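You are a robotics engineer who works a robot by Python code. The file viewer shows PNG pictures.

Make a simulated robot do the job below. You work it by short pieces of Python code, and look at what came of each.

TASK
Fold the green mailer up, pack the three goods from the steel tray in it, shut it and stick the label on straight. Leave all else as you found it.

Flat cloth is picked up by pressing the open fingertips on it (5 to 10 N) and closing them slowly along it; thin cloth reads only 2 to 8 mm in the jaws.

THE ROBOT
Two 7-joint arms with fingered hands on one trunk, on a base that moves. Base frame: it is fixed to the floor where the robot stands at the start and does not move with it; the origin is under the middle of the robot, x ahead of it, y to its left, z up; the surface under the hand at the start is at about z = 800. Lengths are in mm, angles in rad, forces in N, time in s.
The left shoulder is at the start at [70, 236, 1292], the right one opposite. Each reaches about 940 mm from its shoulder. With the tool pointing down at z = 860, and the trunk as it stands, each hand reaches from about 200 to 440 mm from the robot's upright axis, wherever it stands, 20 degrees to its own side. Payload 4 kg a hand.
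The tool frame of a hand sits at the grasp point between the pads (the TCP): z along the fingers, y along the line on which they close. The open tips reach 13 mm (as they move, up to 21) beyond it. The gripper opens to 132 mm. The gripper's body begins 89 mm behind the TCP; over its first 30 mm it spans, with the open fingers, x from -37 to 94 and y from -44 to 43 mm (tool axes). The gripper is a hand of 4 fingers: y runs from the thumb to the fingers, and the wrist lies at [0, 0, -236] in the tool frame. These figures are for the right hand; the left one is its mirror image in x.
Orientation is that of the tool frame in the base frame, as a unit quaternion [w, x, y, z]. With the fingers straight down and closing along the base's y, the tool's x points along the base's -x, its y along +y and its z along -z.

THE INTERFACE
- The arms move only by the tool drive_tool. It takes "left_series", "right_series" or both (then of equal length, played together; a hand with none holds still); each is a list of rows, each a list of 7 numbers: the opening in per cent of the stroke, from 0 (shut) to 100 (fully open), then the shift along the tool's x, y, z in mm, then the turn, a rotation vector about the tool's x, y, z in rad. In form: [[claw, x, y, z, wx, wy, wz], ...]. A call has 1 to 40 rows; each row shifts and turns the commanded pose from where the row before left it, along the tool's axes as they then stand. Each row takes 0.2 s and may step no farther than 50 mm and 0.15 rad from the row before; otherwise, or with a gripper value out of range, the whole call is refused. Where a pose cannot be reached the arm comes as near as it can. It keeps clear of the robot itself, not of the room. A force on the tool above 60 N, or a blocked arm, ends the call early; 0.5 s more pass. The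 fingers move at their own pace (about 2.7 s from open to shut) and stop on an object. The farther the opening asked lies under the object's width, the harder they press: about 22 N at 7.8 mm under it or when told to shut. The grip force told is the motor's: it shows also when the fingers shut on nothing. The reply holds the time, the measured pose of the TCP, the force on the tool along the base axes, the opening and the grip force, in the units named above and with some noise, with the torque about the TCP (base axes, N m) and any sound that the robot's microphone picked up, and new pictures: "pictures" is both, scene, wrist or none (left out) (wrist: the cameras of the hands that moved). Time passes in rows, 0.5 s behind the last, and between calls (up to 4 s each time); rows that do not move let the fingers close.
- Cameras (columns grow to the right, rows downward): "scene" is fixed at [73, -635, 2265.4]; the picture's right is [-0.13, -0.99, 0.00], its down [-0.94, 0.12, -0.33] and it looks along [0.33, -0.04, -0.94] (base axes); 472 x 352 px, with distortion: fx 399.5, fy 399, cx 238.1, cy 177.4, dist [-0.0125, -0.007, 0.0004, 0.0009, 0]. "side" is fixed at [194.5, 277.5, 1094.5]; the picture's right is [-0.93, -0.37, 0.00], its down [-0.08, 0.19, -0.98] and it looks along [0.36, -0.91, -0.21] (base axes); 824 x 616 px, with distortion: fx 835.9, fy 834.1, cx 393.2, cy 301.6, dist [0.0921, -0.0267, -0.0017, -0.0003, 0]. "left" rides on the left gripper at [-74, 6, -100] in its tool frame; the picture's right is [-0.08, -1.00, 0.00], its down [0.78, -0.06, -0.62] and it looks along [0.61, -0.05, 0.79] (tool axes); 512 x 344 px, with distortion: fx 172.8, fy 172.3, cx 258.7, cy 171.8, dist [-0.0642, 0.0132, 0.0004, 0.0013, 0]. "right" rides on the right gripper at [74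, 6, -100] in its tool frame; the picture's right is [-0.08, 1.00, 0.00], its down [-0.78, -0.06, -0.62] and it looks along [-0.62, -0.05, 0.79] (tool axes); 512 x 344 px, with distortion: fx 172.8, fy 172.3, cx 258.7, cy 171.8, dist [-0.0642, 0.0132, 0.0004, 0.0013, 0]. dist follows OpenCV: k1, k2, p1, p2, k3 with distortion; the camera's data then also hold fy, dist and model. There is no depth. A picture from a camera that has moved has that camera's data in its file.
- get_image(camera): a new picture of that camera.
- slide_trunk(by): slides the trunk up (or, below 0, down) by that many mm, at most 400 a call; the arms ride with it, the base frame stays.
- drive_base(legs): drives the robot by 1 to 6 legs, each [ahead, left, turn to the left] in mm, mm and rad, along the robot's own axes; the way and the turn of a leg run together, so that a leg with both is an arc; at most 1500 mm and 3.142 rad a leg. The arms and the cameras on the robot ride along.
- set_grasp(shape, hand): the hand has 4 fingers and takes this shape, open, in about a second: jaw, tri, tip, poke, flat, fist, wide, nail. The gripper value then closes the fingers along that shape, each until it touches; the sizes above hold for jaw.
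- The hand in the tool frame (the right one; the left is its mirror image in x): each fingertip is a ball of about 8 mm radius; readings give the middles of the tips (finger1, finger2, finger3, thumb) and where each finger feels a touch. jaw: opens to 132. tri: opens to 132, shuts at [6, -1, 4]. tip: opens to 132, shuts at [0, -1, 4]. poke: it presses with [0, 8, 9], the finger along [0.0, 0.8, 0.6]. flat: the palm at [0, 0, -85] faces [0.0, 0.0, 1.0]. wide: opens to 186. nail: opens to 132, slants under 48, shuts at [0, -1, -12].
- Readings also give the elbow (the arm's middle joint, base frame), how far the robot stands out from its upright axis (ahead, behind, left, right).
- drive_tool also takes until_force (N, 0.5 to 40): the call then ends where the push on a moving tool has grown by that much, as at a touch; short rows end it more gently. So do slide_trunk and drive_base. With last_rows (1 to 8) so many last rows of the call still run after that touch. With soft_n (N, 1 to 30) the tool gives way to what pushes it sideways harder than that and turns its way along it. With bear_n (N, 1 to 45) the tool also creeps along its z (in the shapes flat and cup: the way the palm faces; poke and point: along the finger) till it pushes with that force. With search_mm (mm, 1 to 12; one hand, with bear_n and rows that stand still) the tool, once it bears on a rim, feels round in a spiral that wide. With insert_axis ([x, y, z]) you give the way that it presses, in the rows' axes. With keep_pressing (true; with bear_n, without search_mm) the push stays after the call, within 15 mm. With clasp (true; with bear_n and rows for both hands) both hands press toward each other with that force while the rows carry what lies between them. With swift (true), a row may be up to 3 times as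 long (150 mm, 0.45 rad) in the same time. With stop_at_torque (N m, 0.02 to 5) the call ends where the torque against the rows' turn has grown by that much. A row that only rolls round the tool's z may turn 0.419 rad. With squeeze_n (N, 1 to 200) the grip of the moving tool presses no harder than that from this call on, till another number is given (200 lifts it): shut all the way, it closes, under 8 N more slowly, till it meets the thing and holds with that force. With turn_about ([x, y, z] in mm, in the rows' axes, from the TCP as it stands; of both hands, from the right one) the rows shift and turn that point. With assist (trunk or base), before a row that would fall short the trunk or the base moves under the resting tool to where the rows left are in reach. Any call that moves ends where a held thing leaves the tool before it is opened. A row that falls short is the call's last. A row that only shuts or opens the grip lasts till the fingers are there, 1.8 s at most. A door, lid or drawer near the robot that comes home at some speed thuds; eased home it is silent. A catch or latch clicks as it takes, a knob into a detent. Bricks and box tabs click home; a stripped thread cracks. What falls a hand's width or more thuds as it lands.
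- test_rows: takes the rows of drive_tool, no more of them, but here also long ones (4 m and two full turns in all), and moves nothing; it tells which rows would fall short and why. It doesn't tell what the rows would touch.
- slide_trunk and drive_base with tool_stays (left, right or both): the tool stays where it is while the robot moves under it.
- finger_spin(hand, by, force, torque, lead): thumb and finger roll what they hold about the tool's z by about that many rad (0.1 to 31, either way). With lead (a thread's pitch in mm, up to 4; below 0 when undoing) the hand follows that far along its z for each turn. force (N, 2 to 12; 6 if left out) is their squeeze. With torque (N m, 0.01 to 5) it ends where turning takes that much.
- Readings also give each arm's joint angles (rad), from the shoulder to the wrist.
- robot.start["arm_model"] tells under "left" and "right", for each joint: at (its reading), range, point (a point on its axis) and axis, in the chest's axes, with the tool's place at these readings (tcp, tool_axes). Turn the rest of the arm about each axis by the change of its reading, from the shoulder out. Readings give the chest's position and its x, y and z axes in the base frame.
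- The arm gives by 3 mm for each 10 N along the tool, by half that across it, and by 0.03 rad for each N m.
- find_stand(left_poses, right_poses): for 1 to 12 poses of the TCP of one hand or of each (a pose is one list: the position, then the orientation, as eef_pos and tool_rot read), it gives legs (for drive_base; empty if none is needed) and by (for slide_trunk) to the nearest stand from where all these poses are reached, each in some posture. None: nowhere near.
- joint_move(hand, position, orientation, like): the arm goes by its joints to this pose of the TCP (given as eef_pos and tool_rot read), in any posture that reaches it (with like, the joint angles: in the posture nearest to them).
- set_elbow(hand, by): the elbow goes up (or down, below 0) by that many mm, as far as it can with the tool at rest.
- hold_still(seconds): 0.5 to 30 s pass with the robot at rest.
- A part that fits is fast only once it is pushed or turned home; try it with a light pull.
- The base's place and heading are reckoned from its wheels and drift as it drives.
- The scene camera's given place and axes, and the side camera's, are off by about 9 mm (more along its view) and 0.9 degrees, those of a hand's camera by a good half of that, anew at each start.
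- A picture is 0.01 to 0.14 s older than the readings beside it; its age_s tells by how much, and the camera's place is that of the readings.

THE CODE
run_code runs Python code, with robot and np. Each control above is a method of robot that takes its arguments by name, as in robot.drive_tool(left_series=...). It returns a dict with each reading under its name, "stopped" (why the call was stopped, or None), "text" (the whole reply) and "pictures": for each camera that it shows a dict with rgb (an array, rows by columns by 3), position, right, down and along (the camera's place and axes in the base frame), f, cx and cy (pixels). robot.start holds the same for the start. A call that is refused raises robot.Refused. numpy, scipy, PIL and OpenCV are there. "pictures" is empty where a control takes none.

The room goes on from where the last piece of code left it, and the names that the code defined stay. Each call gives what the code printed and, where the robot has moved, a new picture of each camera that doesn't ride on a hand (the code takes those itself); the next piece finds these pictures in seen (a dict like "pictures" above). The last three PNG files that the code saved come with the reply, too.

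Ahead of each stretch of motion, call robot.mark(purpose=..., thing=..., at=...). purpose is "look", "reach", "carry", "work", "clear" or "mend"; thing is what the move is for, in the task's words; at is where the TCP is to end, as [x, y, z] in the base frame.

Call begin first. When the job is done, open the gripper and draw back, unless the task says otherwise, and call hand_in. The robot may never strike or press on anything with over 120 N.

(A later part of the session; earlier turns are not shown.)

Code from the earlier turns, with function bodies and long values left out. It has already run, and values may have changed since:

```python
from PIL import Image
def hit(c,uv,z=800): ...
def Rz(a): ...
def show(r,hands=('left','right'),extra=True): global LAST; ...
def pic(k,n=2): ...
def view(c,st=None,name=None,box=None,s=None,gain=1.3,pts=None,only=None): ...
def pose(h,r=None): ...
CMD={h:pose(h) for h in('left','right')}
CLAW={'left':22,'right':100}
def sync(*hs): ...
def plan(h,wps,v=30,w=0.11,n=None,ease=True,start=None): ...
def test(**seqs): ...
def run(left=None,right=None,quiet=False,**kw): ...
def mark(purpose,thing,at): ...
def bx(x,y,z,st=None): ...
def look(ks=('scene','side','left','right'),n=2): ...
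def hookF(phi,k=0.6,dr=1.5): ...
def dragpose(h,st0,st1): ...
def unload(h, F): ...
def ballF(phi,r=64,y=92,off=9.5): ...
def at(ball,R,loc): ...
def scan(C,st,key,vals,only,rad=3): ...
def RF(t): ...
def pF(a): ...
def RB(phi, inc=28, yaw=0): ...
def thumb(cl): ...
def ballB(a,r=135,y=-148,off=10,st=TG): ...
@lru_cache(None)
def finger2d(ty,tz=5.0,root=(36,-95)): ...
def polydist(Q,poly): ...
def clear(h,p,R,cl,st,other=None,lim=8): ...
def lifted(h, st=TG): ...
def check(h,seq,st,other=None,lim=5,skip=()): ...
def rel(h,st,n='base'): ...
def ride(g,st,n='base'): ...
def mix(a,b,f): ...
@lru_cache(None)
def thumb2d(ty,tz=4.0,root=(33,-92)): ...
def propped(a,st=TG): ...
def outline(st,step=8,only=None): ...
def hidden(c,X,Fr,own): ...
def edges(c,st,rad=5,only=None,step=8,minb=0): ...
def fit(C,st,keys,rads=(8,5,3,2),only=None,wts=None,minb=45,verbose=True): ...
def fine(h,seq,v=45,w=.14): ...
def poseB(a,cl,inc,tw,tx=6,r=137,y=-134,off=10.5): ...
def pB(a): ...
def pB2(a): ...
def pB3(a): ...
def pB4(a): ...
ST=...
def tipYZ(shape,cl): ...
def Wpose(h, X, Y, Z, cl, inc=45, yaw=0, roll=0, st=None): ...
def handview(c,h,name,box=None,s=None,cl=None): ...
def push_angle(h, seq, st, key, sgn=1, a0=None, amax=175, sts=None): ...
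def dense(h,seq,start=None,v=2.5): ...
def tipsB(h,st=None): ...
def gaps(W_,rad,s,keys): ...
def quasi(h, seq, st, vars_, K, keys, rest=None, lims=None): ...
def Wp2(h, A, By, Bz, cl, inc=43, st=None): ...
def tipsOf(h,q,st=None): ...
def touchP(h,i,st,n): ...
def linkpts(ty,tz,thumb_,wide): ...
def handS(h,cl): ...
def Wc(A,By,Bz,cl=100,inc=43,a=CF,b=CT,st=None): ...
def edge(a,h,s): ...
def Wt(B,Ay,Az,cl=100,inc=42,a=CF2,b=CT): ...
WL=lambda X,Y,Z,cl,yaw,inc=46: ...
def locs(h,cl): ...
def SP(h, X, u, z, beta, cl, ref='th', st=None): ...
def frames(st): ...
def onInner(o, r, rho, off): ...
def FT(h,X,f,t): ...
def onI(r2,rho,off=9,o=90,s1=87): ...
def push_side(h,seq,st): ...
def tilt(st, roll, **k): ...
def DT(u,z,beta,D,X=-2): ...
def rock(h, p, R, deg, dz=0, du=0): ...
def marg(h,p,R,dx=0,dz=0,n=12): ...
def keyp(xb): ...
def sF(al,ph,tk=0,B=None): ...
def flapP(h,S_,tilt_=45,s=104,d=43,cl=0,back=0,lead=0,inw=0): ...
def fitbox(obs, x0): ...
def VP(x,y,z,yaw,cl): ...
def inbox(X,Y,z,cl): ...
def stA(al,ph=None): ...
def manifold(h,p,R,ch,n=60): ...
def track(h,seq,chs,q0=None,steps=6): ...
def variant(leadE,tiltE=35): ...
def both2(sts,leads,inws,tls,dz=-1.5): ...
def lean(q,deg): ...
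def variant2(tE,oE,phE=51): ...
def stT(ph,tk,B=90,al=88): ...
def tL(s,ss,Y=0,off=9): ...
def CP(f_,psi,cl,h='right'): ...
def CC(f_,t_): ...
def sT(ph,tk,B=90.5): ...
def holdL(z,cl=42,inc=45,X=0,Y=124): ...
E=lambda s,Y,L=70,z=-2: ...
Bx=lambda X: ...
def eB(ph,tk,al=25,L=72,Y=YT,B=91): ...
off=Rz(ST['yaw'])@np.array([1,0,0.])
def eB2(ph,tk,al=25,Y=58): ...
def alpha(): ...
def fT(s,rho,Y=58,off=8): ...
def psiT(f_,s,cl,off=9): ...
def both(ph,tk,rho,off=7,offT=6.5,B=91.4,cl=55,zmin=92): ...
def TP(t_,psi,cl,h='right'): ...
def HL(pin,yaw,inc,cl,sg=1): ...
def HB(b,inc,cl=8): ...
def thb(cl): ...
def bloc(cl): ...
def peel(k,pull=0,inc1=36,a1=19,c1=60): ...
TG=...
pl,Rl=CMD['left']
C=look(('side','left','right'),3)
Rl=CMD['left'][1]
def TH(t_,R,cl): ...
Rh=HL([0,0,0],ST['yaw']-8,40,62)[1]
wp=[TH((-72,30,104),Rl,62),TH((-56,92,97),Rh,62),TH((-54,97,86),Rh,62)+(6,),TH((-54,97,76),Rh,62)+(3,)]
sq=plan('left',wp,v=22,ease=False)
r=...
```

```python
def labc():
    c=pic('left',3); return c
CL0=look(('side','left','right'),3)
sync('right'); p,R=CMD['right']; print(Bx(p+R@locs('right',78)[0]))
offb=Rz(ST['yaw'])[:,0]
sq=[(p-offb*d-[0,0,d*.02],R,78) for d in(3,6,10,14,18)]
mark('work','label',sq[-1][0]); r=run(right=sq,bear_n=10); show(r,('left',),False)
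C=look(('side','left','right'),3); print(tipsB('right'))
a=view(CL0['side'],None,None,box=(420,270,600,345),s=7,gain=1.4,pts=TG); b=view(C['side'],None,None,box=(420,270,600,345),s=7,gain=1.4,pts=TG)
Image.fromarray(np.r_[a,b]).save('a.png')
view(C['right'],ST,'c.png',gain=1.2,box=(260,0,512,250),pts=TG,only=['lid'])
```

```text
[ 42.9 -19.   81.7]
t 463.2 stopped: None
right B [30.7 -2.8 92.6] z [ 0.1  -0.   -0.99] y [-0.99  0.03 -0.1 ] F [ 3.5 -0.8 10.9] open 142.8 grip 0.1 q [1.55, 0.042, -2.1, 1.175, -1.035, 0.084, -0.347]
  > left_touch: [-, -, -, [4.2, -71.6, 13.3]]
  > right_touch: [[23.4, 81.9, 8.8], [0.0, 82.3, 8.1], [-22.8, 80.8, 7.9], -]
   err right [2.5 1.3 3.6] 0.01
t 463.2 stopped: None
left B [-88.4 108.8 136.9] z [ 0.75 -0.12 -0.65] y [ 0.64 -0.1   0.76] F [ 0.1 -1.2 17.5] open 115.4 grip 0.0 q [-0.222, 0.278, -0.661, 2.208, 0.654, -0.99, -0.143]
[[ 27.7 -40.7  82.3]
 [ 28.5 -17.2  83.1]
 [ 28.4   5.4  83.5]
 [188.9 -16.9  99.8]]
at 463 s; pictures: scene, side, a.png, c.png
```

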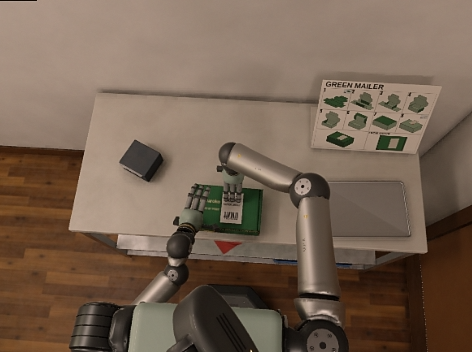

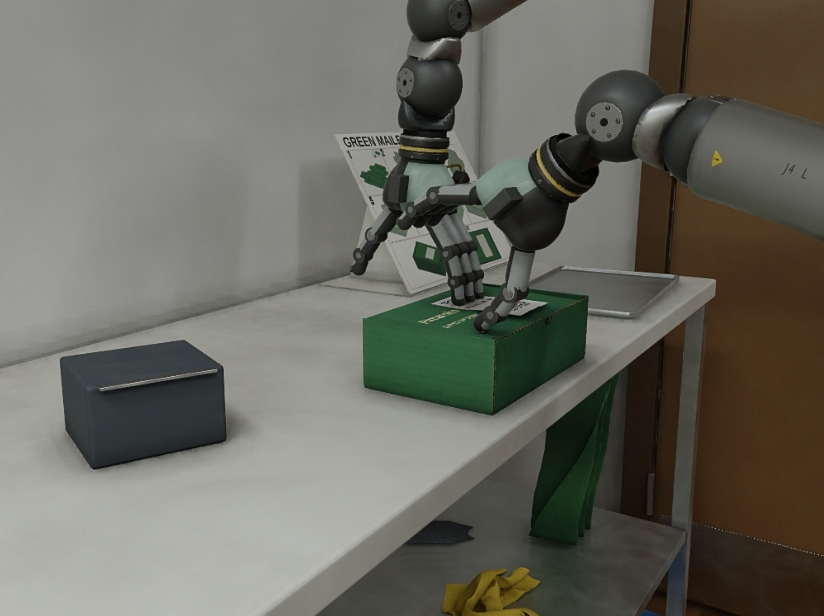

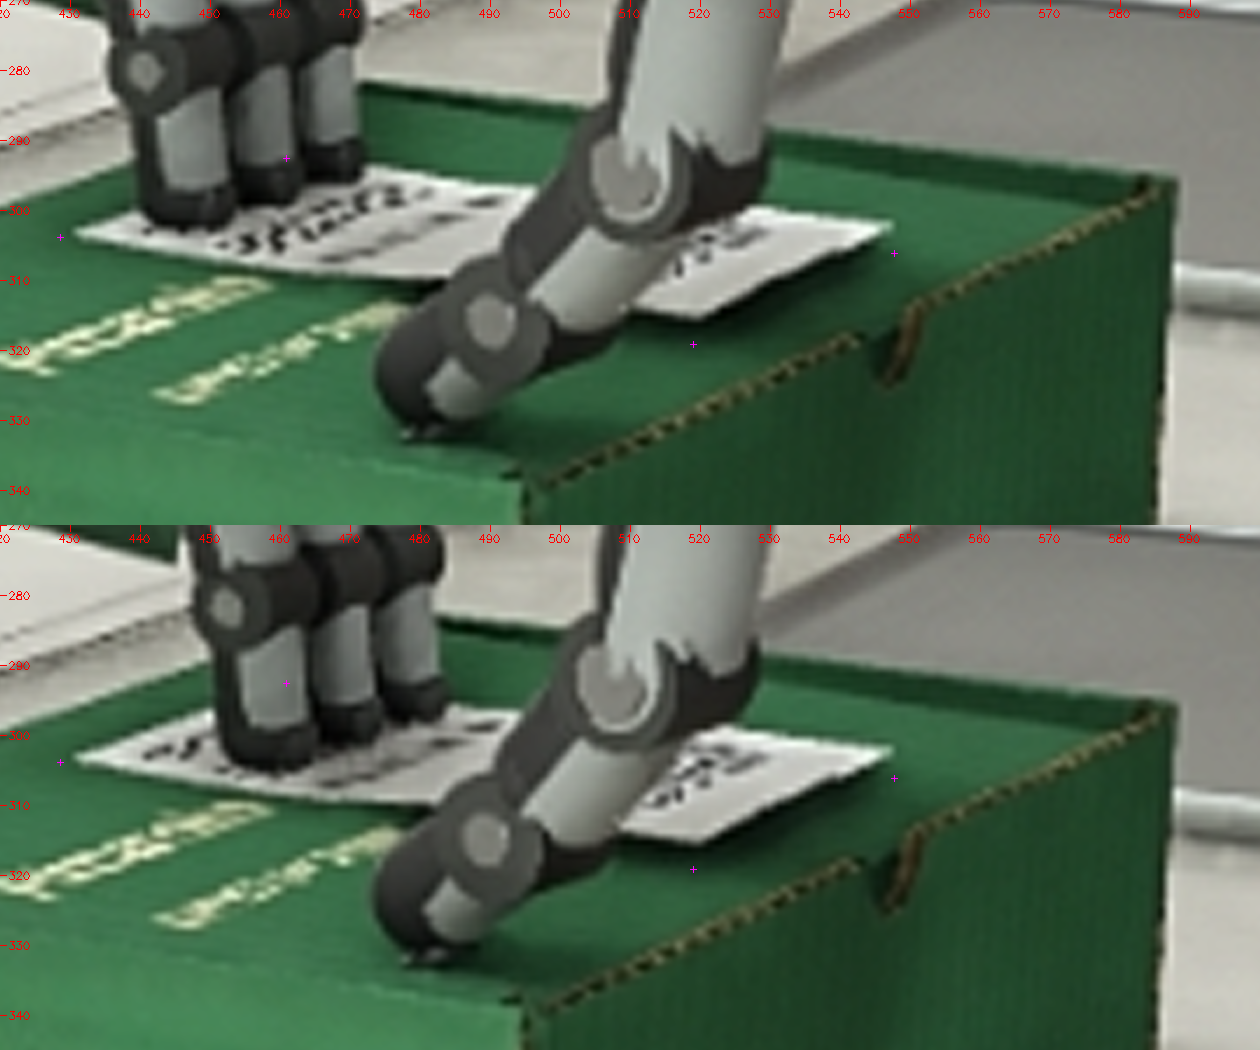

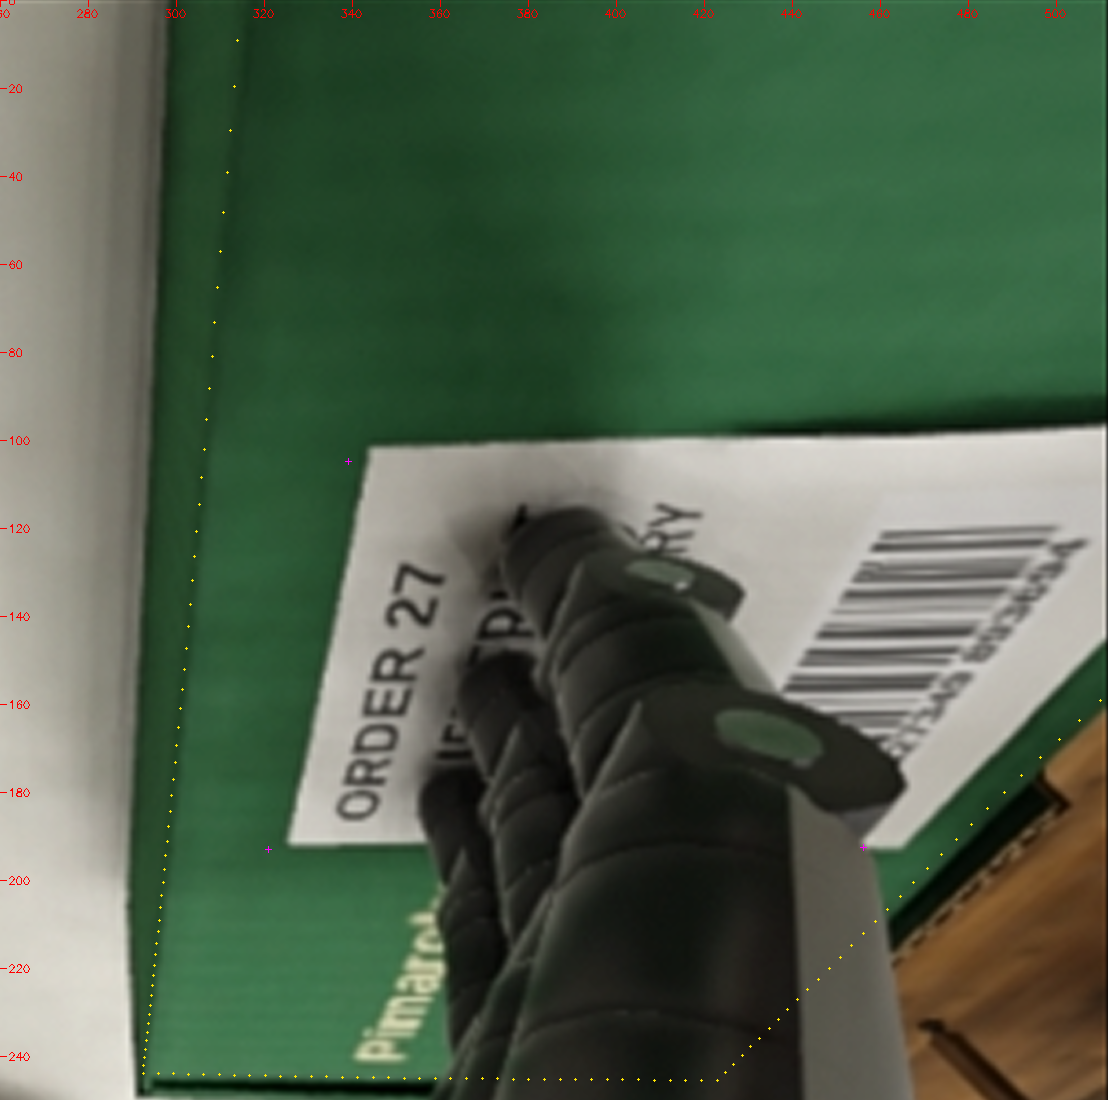

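```python
p,R=CMD['right']; f_=Bx(p+R@locs('right',78)[0]); print(f_)
D=f_[0]+57.5; offy=Rz(ST['yaw'])[:,1]
ds=np.linspace(0,D,18)[1:]
sq=[(p-offb*d-[0,0,d*.02]+offy*(-18.5-f_[1])*d/D,R,78) for d in ds]
check('right',sq,ST,other=(*pose('left'),62),lim=40,skip=('-eB','-eF','-iL','-dL','-sL','-iR','-dR','-sR','-tuck','-lid','-F','-B'))
if test(right=sq):
    mark('work','label',sq[-1][0]); r=run(right=sq+[sq[-1]],bear_n=11); show(r,('left',),False)
    C=look(('side','left','right'),3); print(tipsB('right'))
    view(C['side'],None,'a.png',box=(420,270,600,345),s=8,gain=1.4,pts=TG)
    view(C['left'],None,'b.png',box=(200,0,460,220),gain=1.2,pts=TG)
    view(C['right'],ST,'c.png',gain=1.2,box=(150,0,512,250),pts=TG,only=['lid'])
```

```text
[ 27.4 -17.5  84.1]
right clearances {'box-HAND': (17.5, 15), 'palm-HAND': (32.9, 8), 'f3p-HAND': (38.5, 6)}
17 rows: every row is in reach
t 467.3 stopped: None
right B [-55.1   0.3  88.6] z [ 0.09 -0.   -1.  ] y [-0.99  0.03 -0.09] F [ 6.8 -0.4 14.2] open 144.4 grip 0.1 q [1.548, 0.138, -2.049, 1.531, -1.075, -0.096, -0.138]
  > left_touch: [-, -, -, [2.9, -74.4, 11.9]]
  > right_touch: [[23.0, 80.7, 8.0], [0.3, 82.0, 8.0], [-22.5, 81.0, 8.0], -]
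   err right [-0.9  1.6 -2.3] 0.003
t 467.3 stopped: None
left B [-86.4 110.  137.6] z [ 0.75 -0.13 -0.65] y [ 0.64 -0.1   0.76] F [ 1.7 -0.5 18.4] open 115.8 grip 0.1 q [-0.22, 0.276, -0.661, 2.208, 0.656, -0.988, -0.145]
[[-58.2 -40.3  78.6]
 [-56.6 -17.2  78.4]
 [-58.9   6.   80. ]
 [103.  -16.2  95.6]]
at 467 s; pictures: scene, side, a.png, b.png, c.png
```

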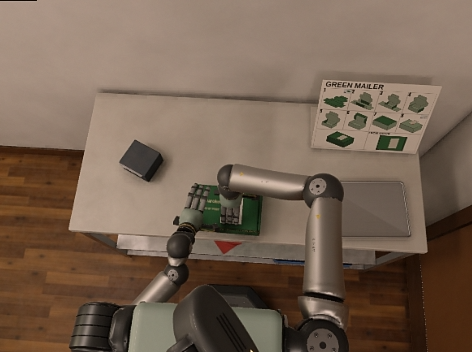

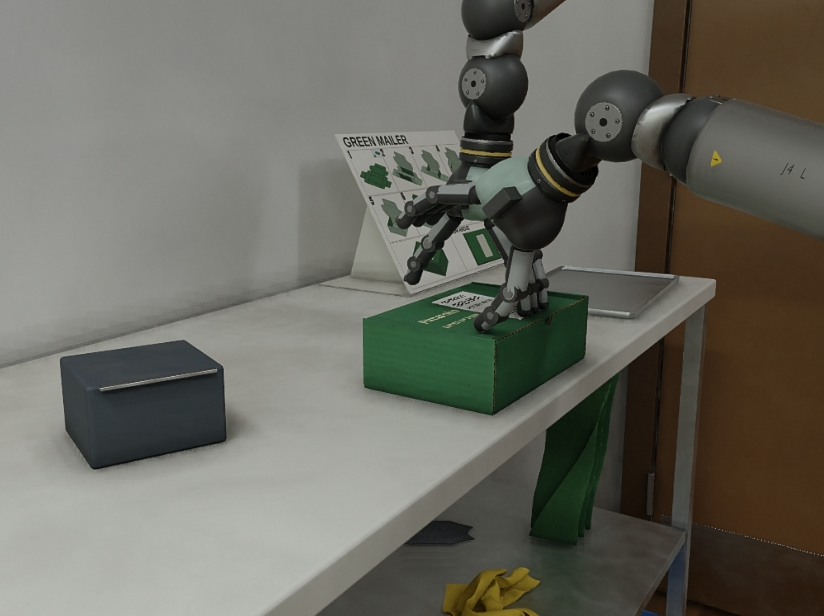

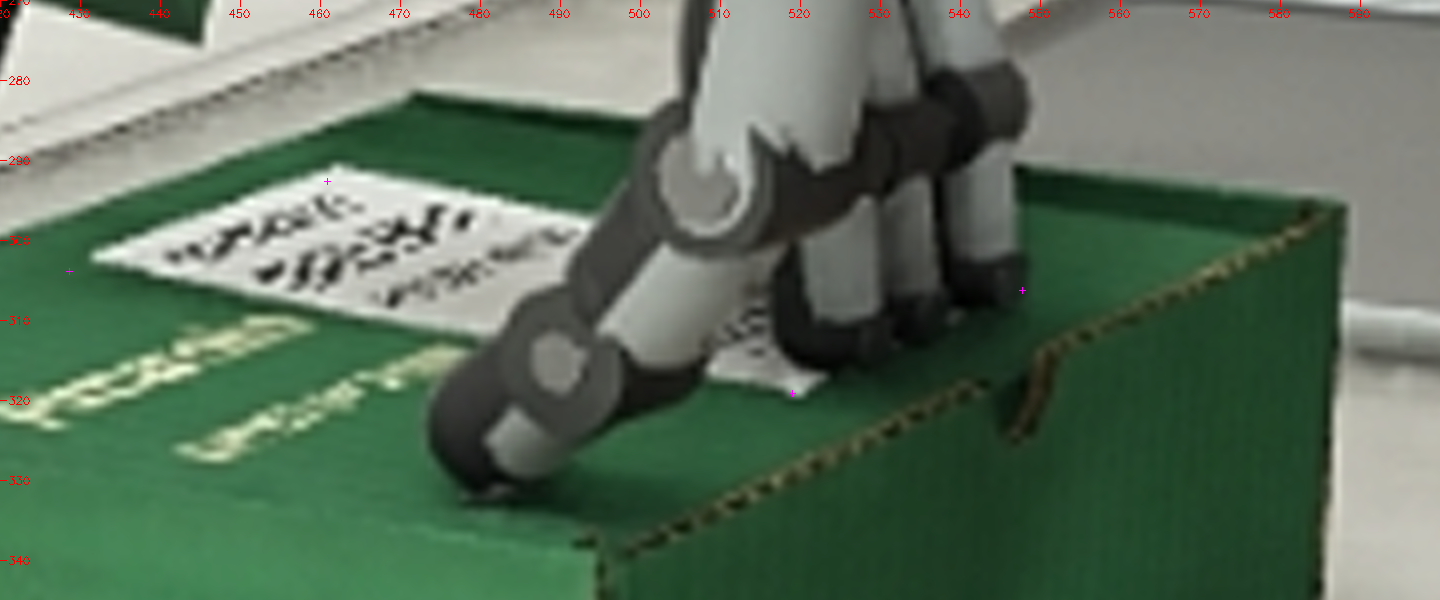

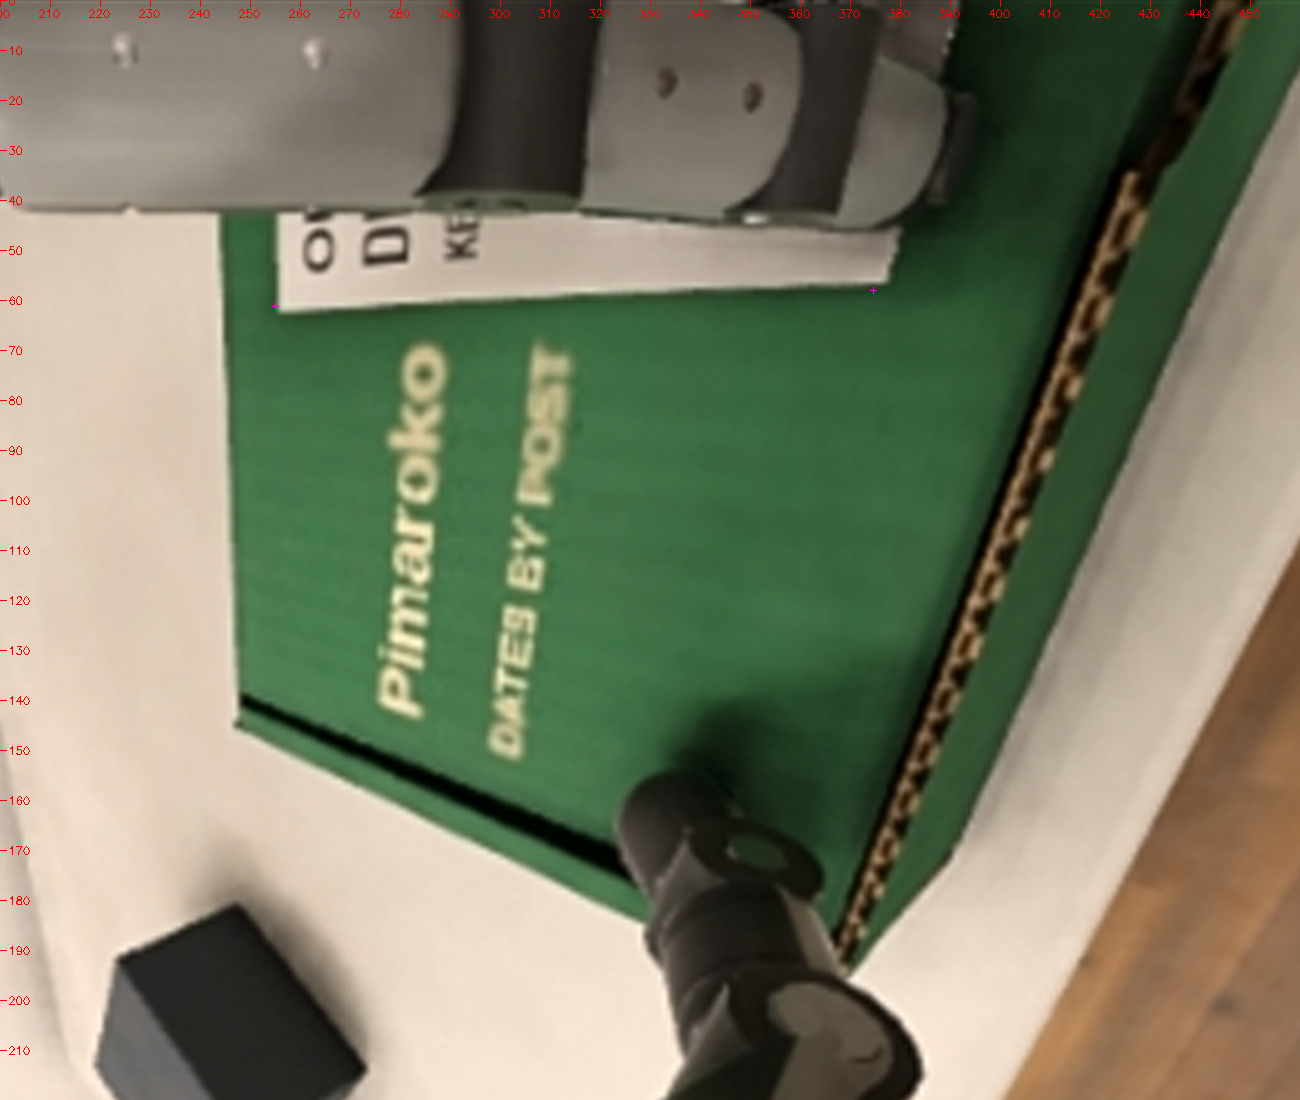

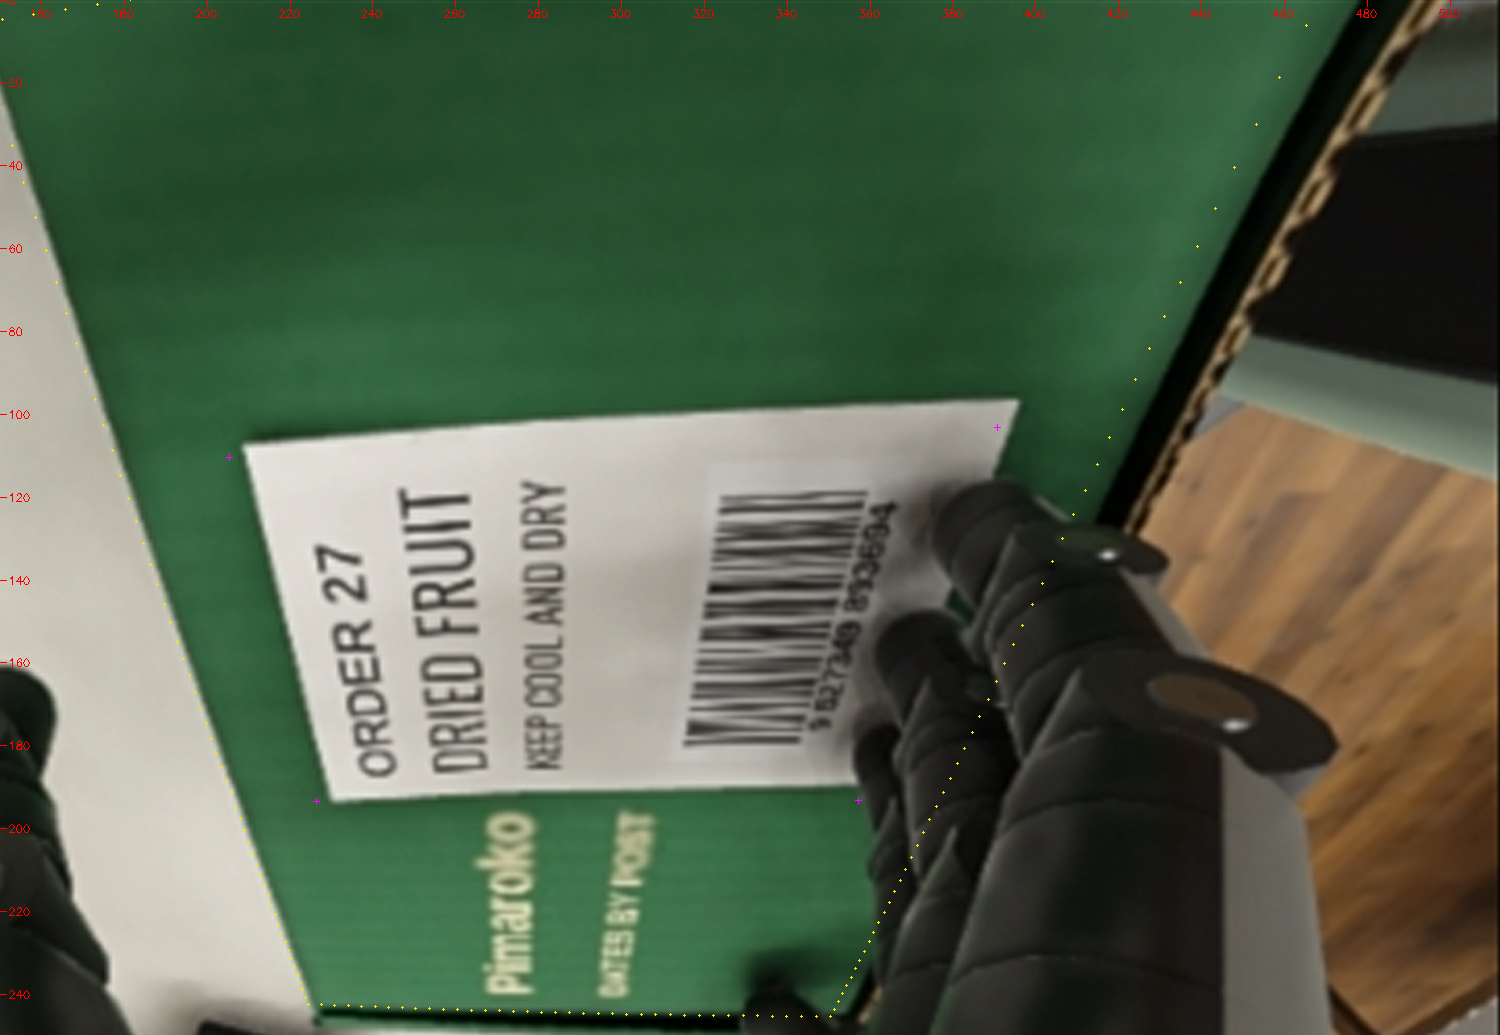

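```python
sync('right'); p,R=CMD['right']; f_=Bx(p+R@locs('right',78)[0]); print(f_)
pts_=[(-57,-21),(-56,-25),(-53,-27.5)]+[(x,-27.5) for x in np.arange(-48,49,5.)]+[(49.5,-27.5),(50,-27),(50,-27)]
sq=[(p+offb*(x-f_[0])+offy*(y-f_[1])+[0,0,(x-f_[0])*.03],R,78) for x,y in pts_]
if test(right=sq):
    mark('work','label',sq[-1][0]); r=run(right=sq,bear_n=12); show(r,('left',),False)
    C=look(('side','left','right'),3); print(tipsB('right'))
    view(C['side'],None,'a.png',box=(420,270,600,345),s=8,gain=1.4,pts=TG)
    view(C['left'],None,'b.png',box=(200,0,460,120),gain=1.2,pts=TG)
    view(C['right'],ST,'c.png',gain=1.2,box=(280,0,512,250),pts=TG,only=['lid'])
```

```text
[-58.5 -17.1  80.3]
26 rows: every row is in reach
t 472.8 stopped: None
right B [ 47.4 -12.5  89.8] z [ 0.09 -0.   -1.  ] y [-1.    0.03 -0.09] F [-5.3 -0.6 11. ] open 144.4 grip 0.1 q [1.529, 0.033, -2.089, 1.072, -1.049, 0.12, -0.428]
  > left_touch: [-, -, -, [3.6, -72.5, 11.1]]
  > right_touch: [[23.5, 81.9, 7.3], [0.1, 82.0, 7.2], [-23.2, 82.4, 6.9], -]
   err right [-5.6  0.2 -2.1] 0.006
t 472.8 stopped: None
left B [-86.9 110.1 137.3] z [ 0.75 -0.13 -0.65] y [ 0.64 -0.1   0.76] F [ 2.2 -1.3 17.1] open 115.3 grip 0.0 q [-0.22, 0.278, -0.661, 2.203, 0.651, -0.983, -0.14]
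[[ 45.1 -49.4  81.5]
 [ 44.2 -26.6  81.6]
 [ 43.9  -4.3  82.3]
 [205.9 -26.   96.3]]
at 473 s; pictures: scene, side, a.png, b.png, c.png
```

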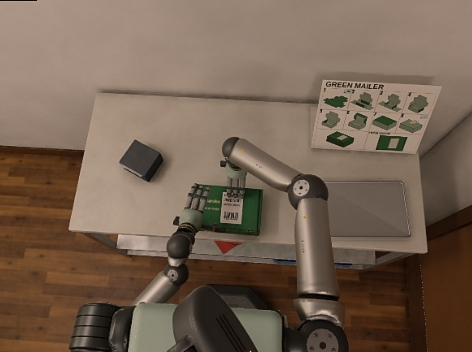

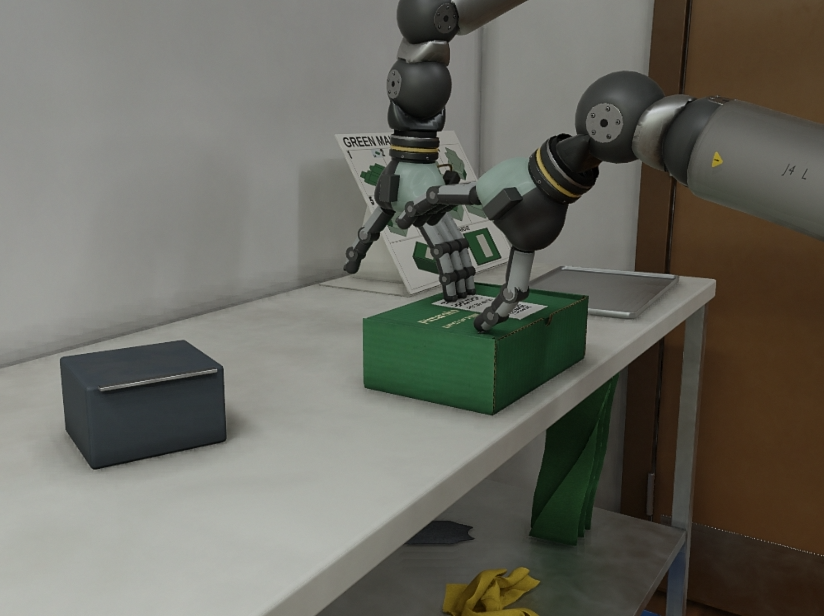

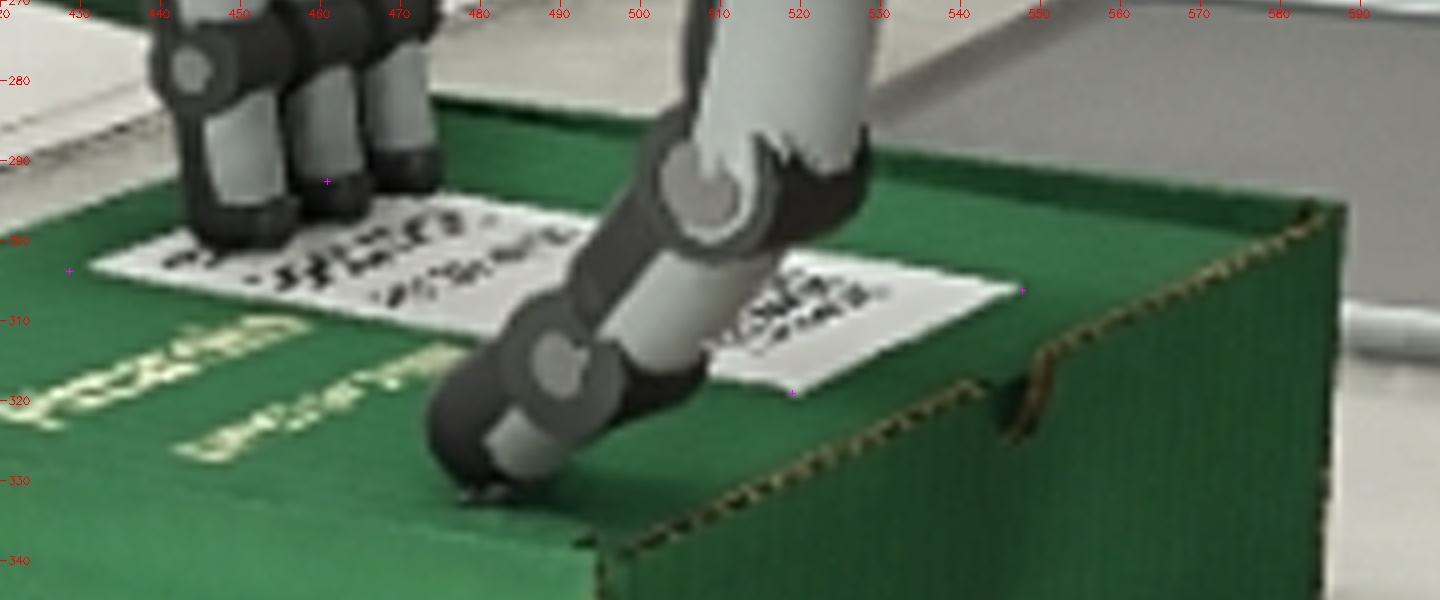

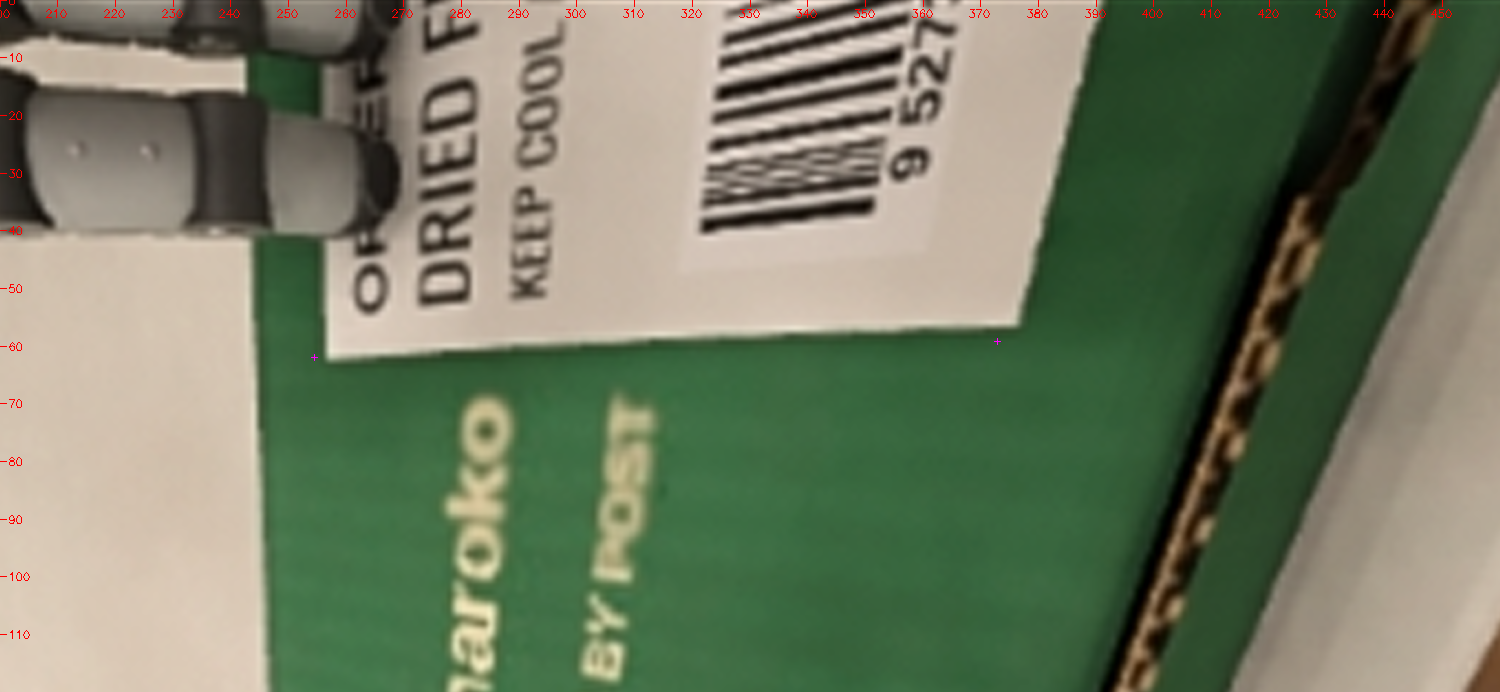

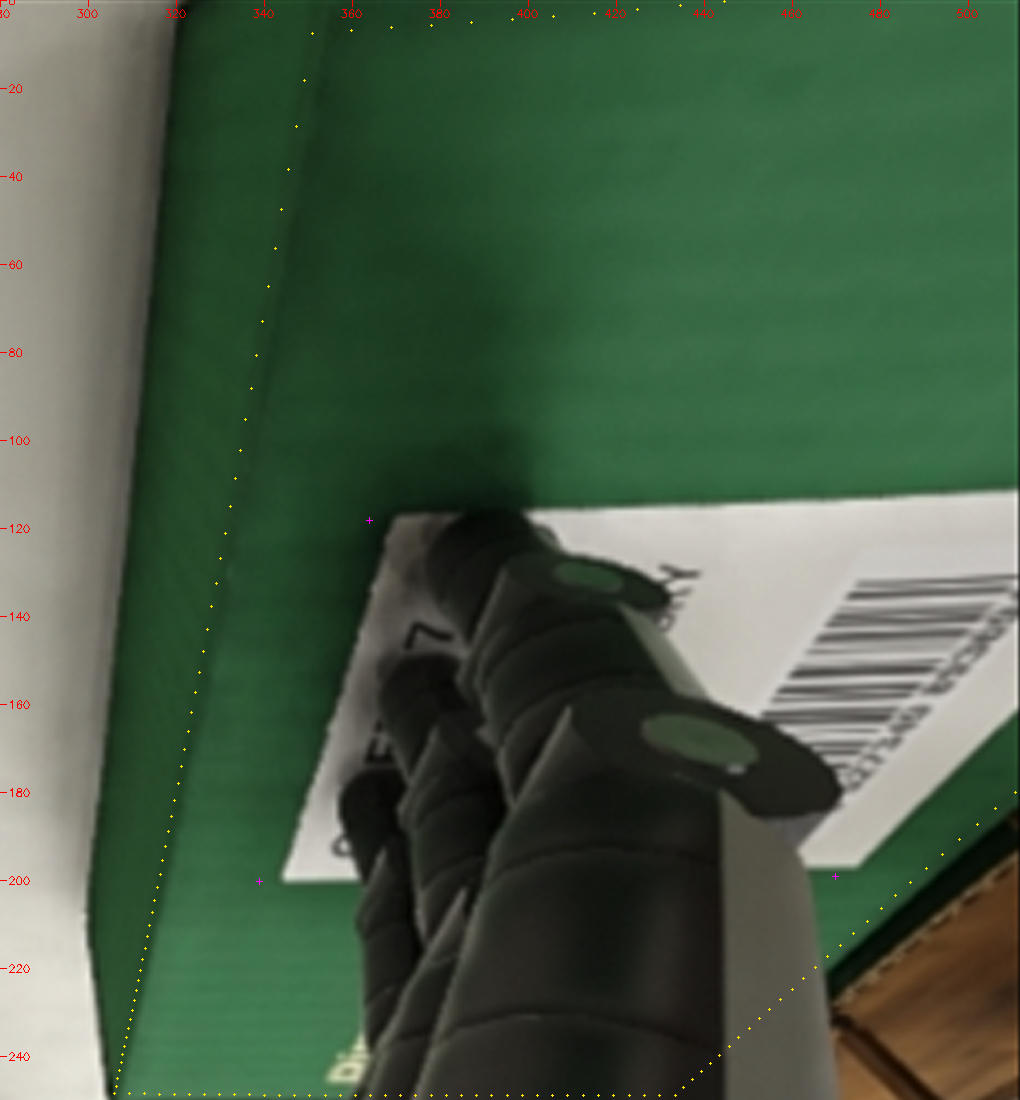

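```python
sync('right'); p,R=CMD['right']; f_=Bx(p+R@locs('right',78)[0]); print(f_)
pts_=[(48,-27),(52,-27),(54,-25),(53,-21),(52,-17),(51,-13),(50,-9.5),(47,-9)]+[(x,-10) for x in np.arange(42,-54,-5.)]+[(-55,-10.5)]
sq=[(p+offb*(x-f_[0])+offy*(y-f_[1])+[0,0,(x-f_[0])*.03],R,78) for x,y in pts_]
check('right',sq,ST,other=(*pose('left'),62),lim=20,skip=('-eB','-eF','-iL','-dL','-sL','-iR','-dR','-sR','-tuck','-lid','-F','-B'))
if test(right=sq):
    mark('work','label',sq[-1][0]); r=run(right=sq,bear_n=12); show(r,('left',),False)
    C=look(('side','left','right'),4); print(tipsB('right'))
    view(C['side'],None,'a.png',box=(420,270,600,345),s=8,gain=1.4,pts=TG)
    view(C['right'],ST,'c.png',gain=1.2,box=(150,0,512,250),pts=TG,only=['lid'])
```

```text
[ 44.3 -26.9  81.9]
right clearances {'box-HAND': (9.5, 25)}
29 rows: every row is in reach
t 479.1 stopped: None
right B [-45.    6.2  88.1] z [ 0.09  0.   -1.  ] y [-0.99  0.03 -0.09] F [ 4.3 -0.3 14.2] open 145.3 grip 0.0 q [1.524, 0.126, -2.014, 1.473, -1.1, -0.096, -0.176]
  > left_touch: [-, -, -, [3.1, -71.8, 12.4]]
  > right_touch: [[22.7, 81.0, 8.4], [1.2, 84.3, 7.3], [-22.7, 85.0, 7.7], -]
   err right [ 6.3 -0.6  1.3] 0.008
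t 479.1 stopped: None
left B [-87.3 109.3 138.2] z [ 0.75 -0.12 -0.65] y [ 0.64 -0.1   0.76] F [-0.3 -2.1 19.4] open 115.9 grip 0.0 q [-0.22, 0.278, -0.661, 2.208, 0.656, -0.99, -0.145]
[[-47.9 -33.1  79.3]
 [-48.1 -10.9  79.7]
 [-47.8  12.2  78.4]
 [112.9 -10.2  95.1]]
at 479 s; pictures: scene, side, a.png, c.png
```

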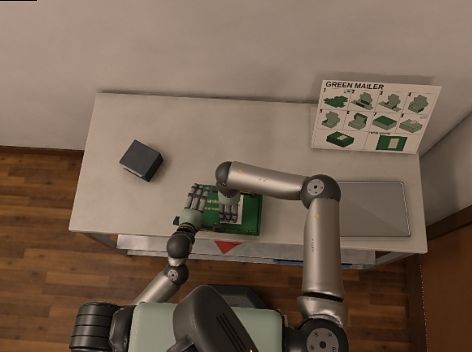

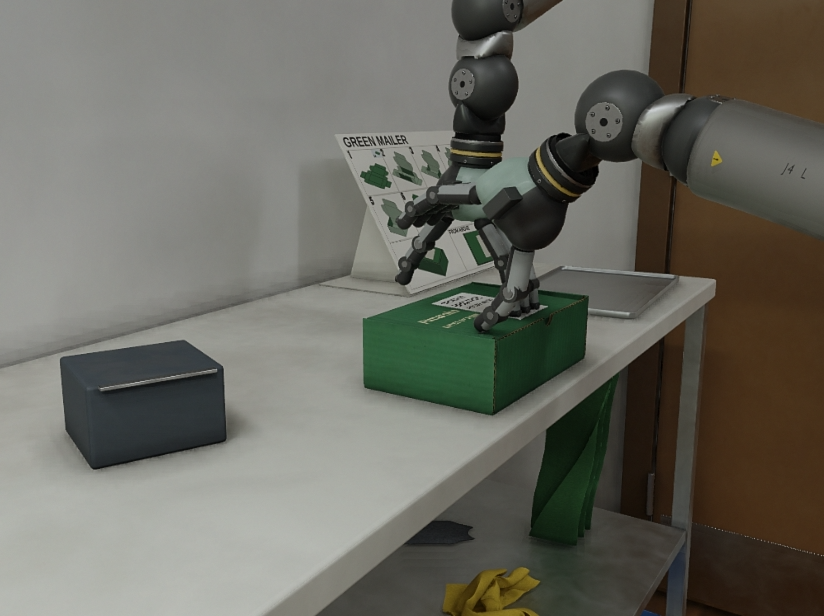

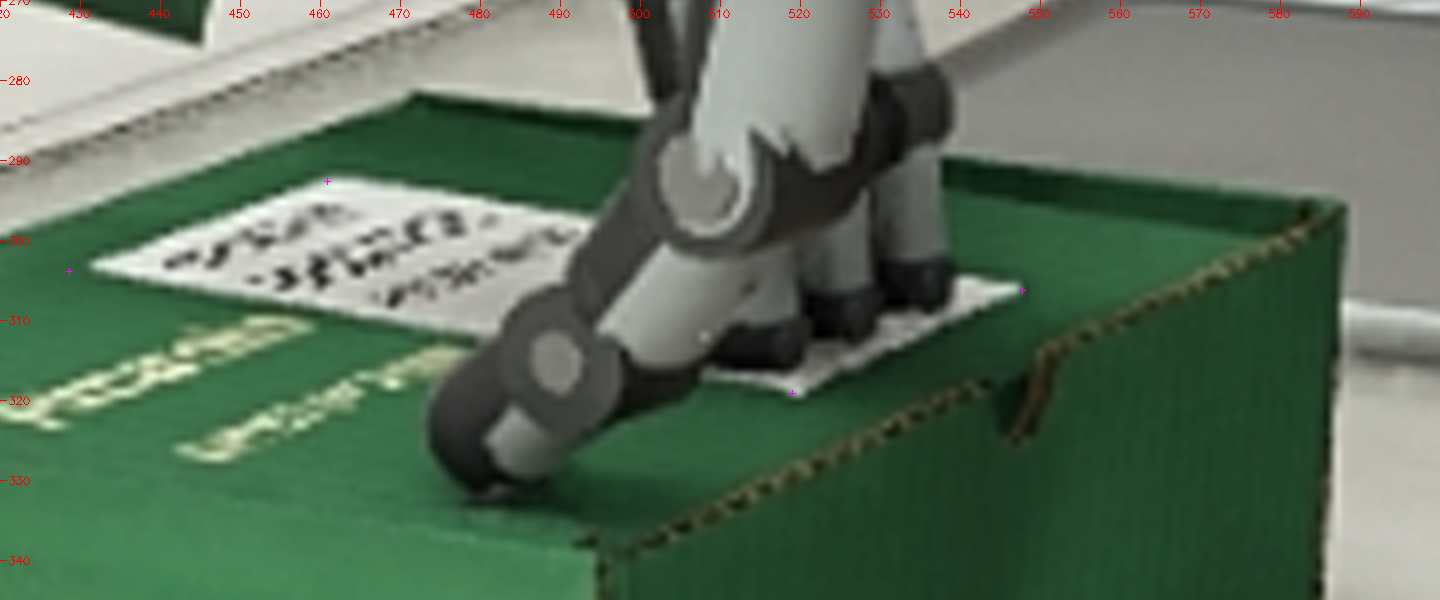

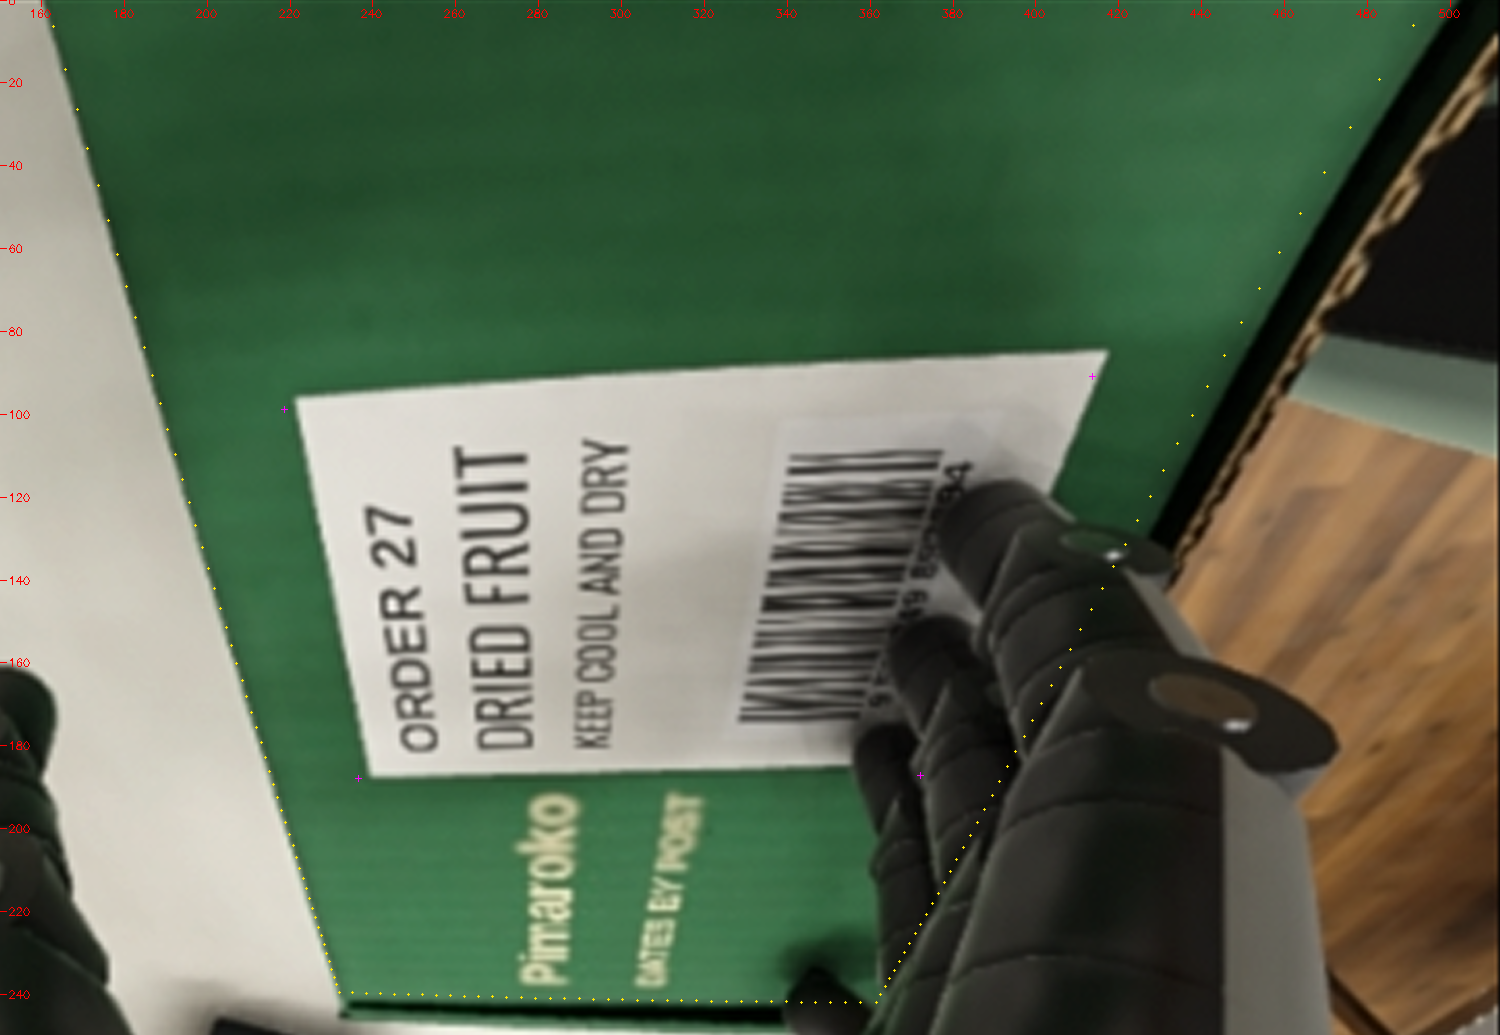

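```python
Rh2=HL([0,0,0],ST['yaw']-3.5,40,62)[1]
qL=TH((-54,103.5,77.5),Rh2,62)
sync('right'); p,R=CMD['right']; f_=Bx(p+R@locs('right',78)[0]); print(f_)
print('corners',Bx(hit(C['right'],[(221.3,95.8),(239.2,187.5)],75.5)),Bx(hit(C['right'],[(417.7,84.5)],72)))
# actual fingertip lags the command by about 5 mm along the stroke
pts_=[(-53,-9),(-58,-7),(-62,-5.5),(-62,-4.5),(-60,-9),(-59,-14),(-58.5,-19),(-58.5,-24),(-58.5,-29),(-58.5,-33),(-55,-32)]+[(x,-30.8) for x in np.arange(-49,54,6.5)]+[(56,-30.8),(56,-29),(54,-24),(53,-18),(52.5,-12),(52.5,-6),(52,-3),(48,-4)]+[(x,-5) for x in np.arange(42,-62,-6.5)]
sq=[(p+offb*(x-f_[0])+offy*(y-f_[1])+[0,0,(x-f_[0])*.03],R,78) for x,y in pts_]
check('right',sq,ST,other=qL,lim=30,skip=('-eB','-eF','-iL','-dL','-sL','-iR','-dR','-sR','-tuck','-lid','-F','-B'))
print(len(sq)); test(left=plan('left',[qL],v=3,w=.03)); test(right=sq[:40])
```

```text
[-48.6 -10.6  79.8]
corners [[ 56.2 -56.7  75.5]
 [ 55.8  22.   75.5]] [[-60.4 -58.2  72. ]]
right clearances {'box-HAND': (16.3, 50)}
51
4 rows: every row is in reach
40 rows: every row is in reach
at 479 s; pictures: scene, side
```

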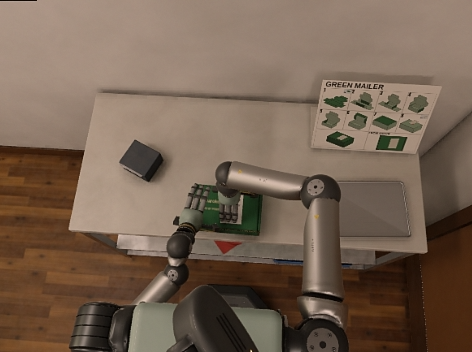

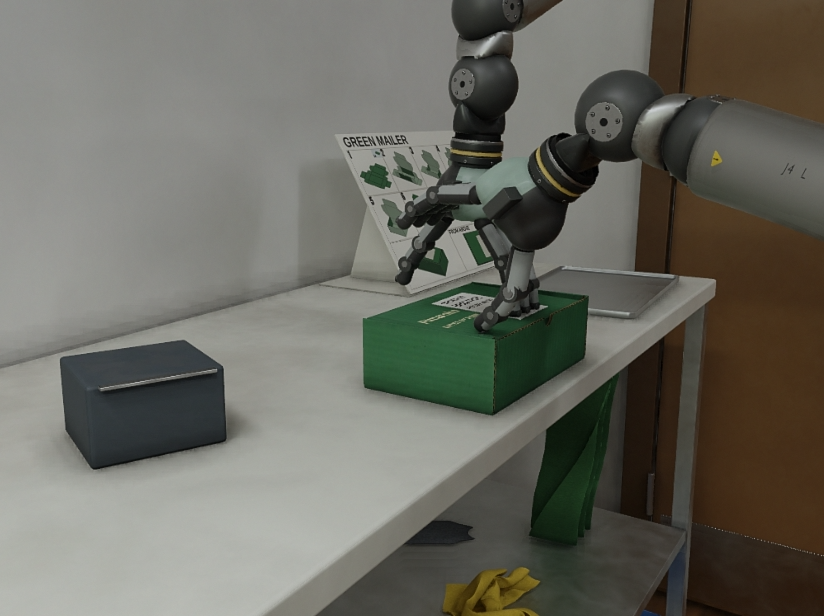

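```python
print(pose('left')); print(pose('right')); print(CLAW)
print(ST); print(qL); print(len(sq)); print(tipsB('left')); print(tipsB('right'))
```

```text
(array([-87.34, 109.28, 138.23]), array([[ 0.16,  0.64,  0.75],
       [ 0.99, -0.1 , -0.13],
       [-0.  ,  0.76, -0.65]]))
(array([-45.03,   6.18,  88.13]), array([[-0.03, -1.  ,  0.09],
       [-1.  ,  0.03,  0.  ],
       [-0.  , -0.09, -1.  ]]))
{'left': 62.0, 'right': 78}
{'x': -76.14811943769523, 'y': 17.68139123910555, 'yaw': -1.6530659009180706, 'F': 88.3, 'B': 90.3, 'lid': 90.9, 'dR': 89, 'roll': 0, 'pitch': 0, 'z': 0, 'eBL': 90, 'eFR': 90, 'eBR': 90, 'oR': 90, 'oL': 90, 'eFL': 90, 'dL': 89, 'rL': 0, 'sL': 90, 'iL': 90, 'rR': 0, 'sR': 90, 'iR': 90, 'tuck': 89}
(array([-86.79, 119.06, 131.23]), array([[ 0.09,  0.64,  0.76],
       [ 1.  , -0.06, -0.07],
       [-0.  ,  0.77, -0.64]]), 62)
51
[[ 29.1  62.8 183.3]
 [ 32.2  85.8 185.2]
 [ 36.2 107.3 184.9]
 [-54.1  96.9  85.3]]
[[-47.9 -33.1  79.3]
 [-48.1 -10.9  79.7]
 [-47.8  12.2  78.4]
 [112.9 -10.2  95.1]]
at 479 s; pictures: none, as the robot has not moved
```

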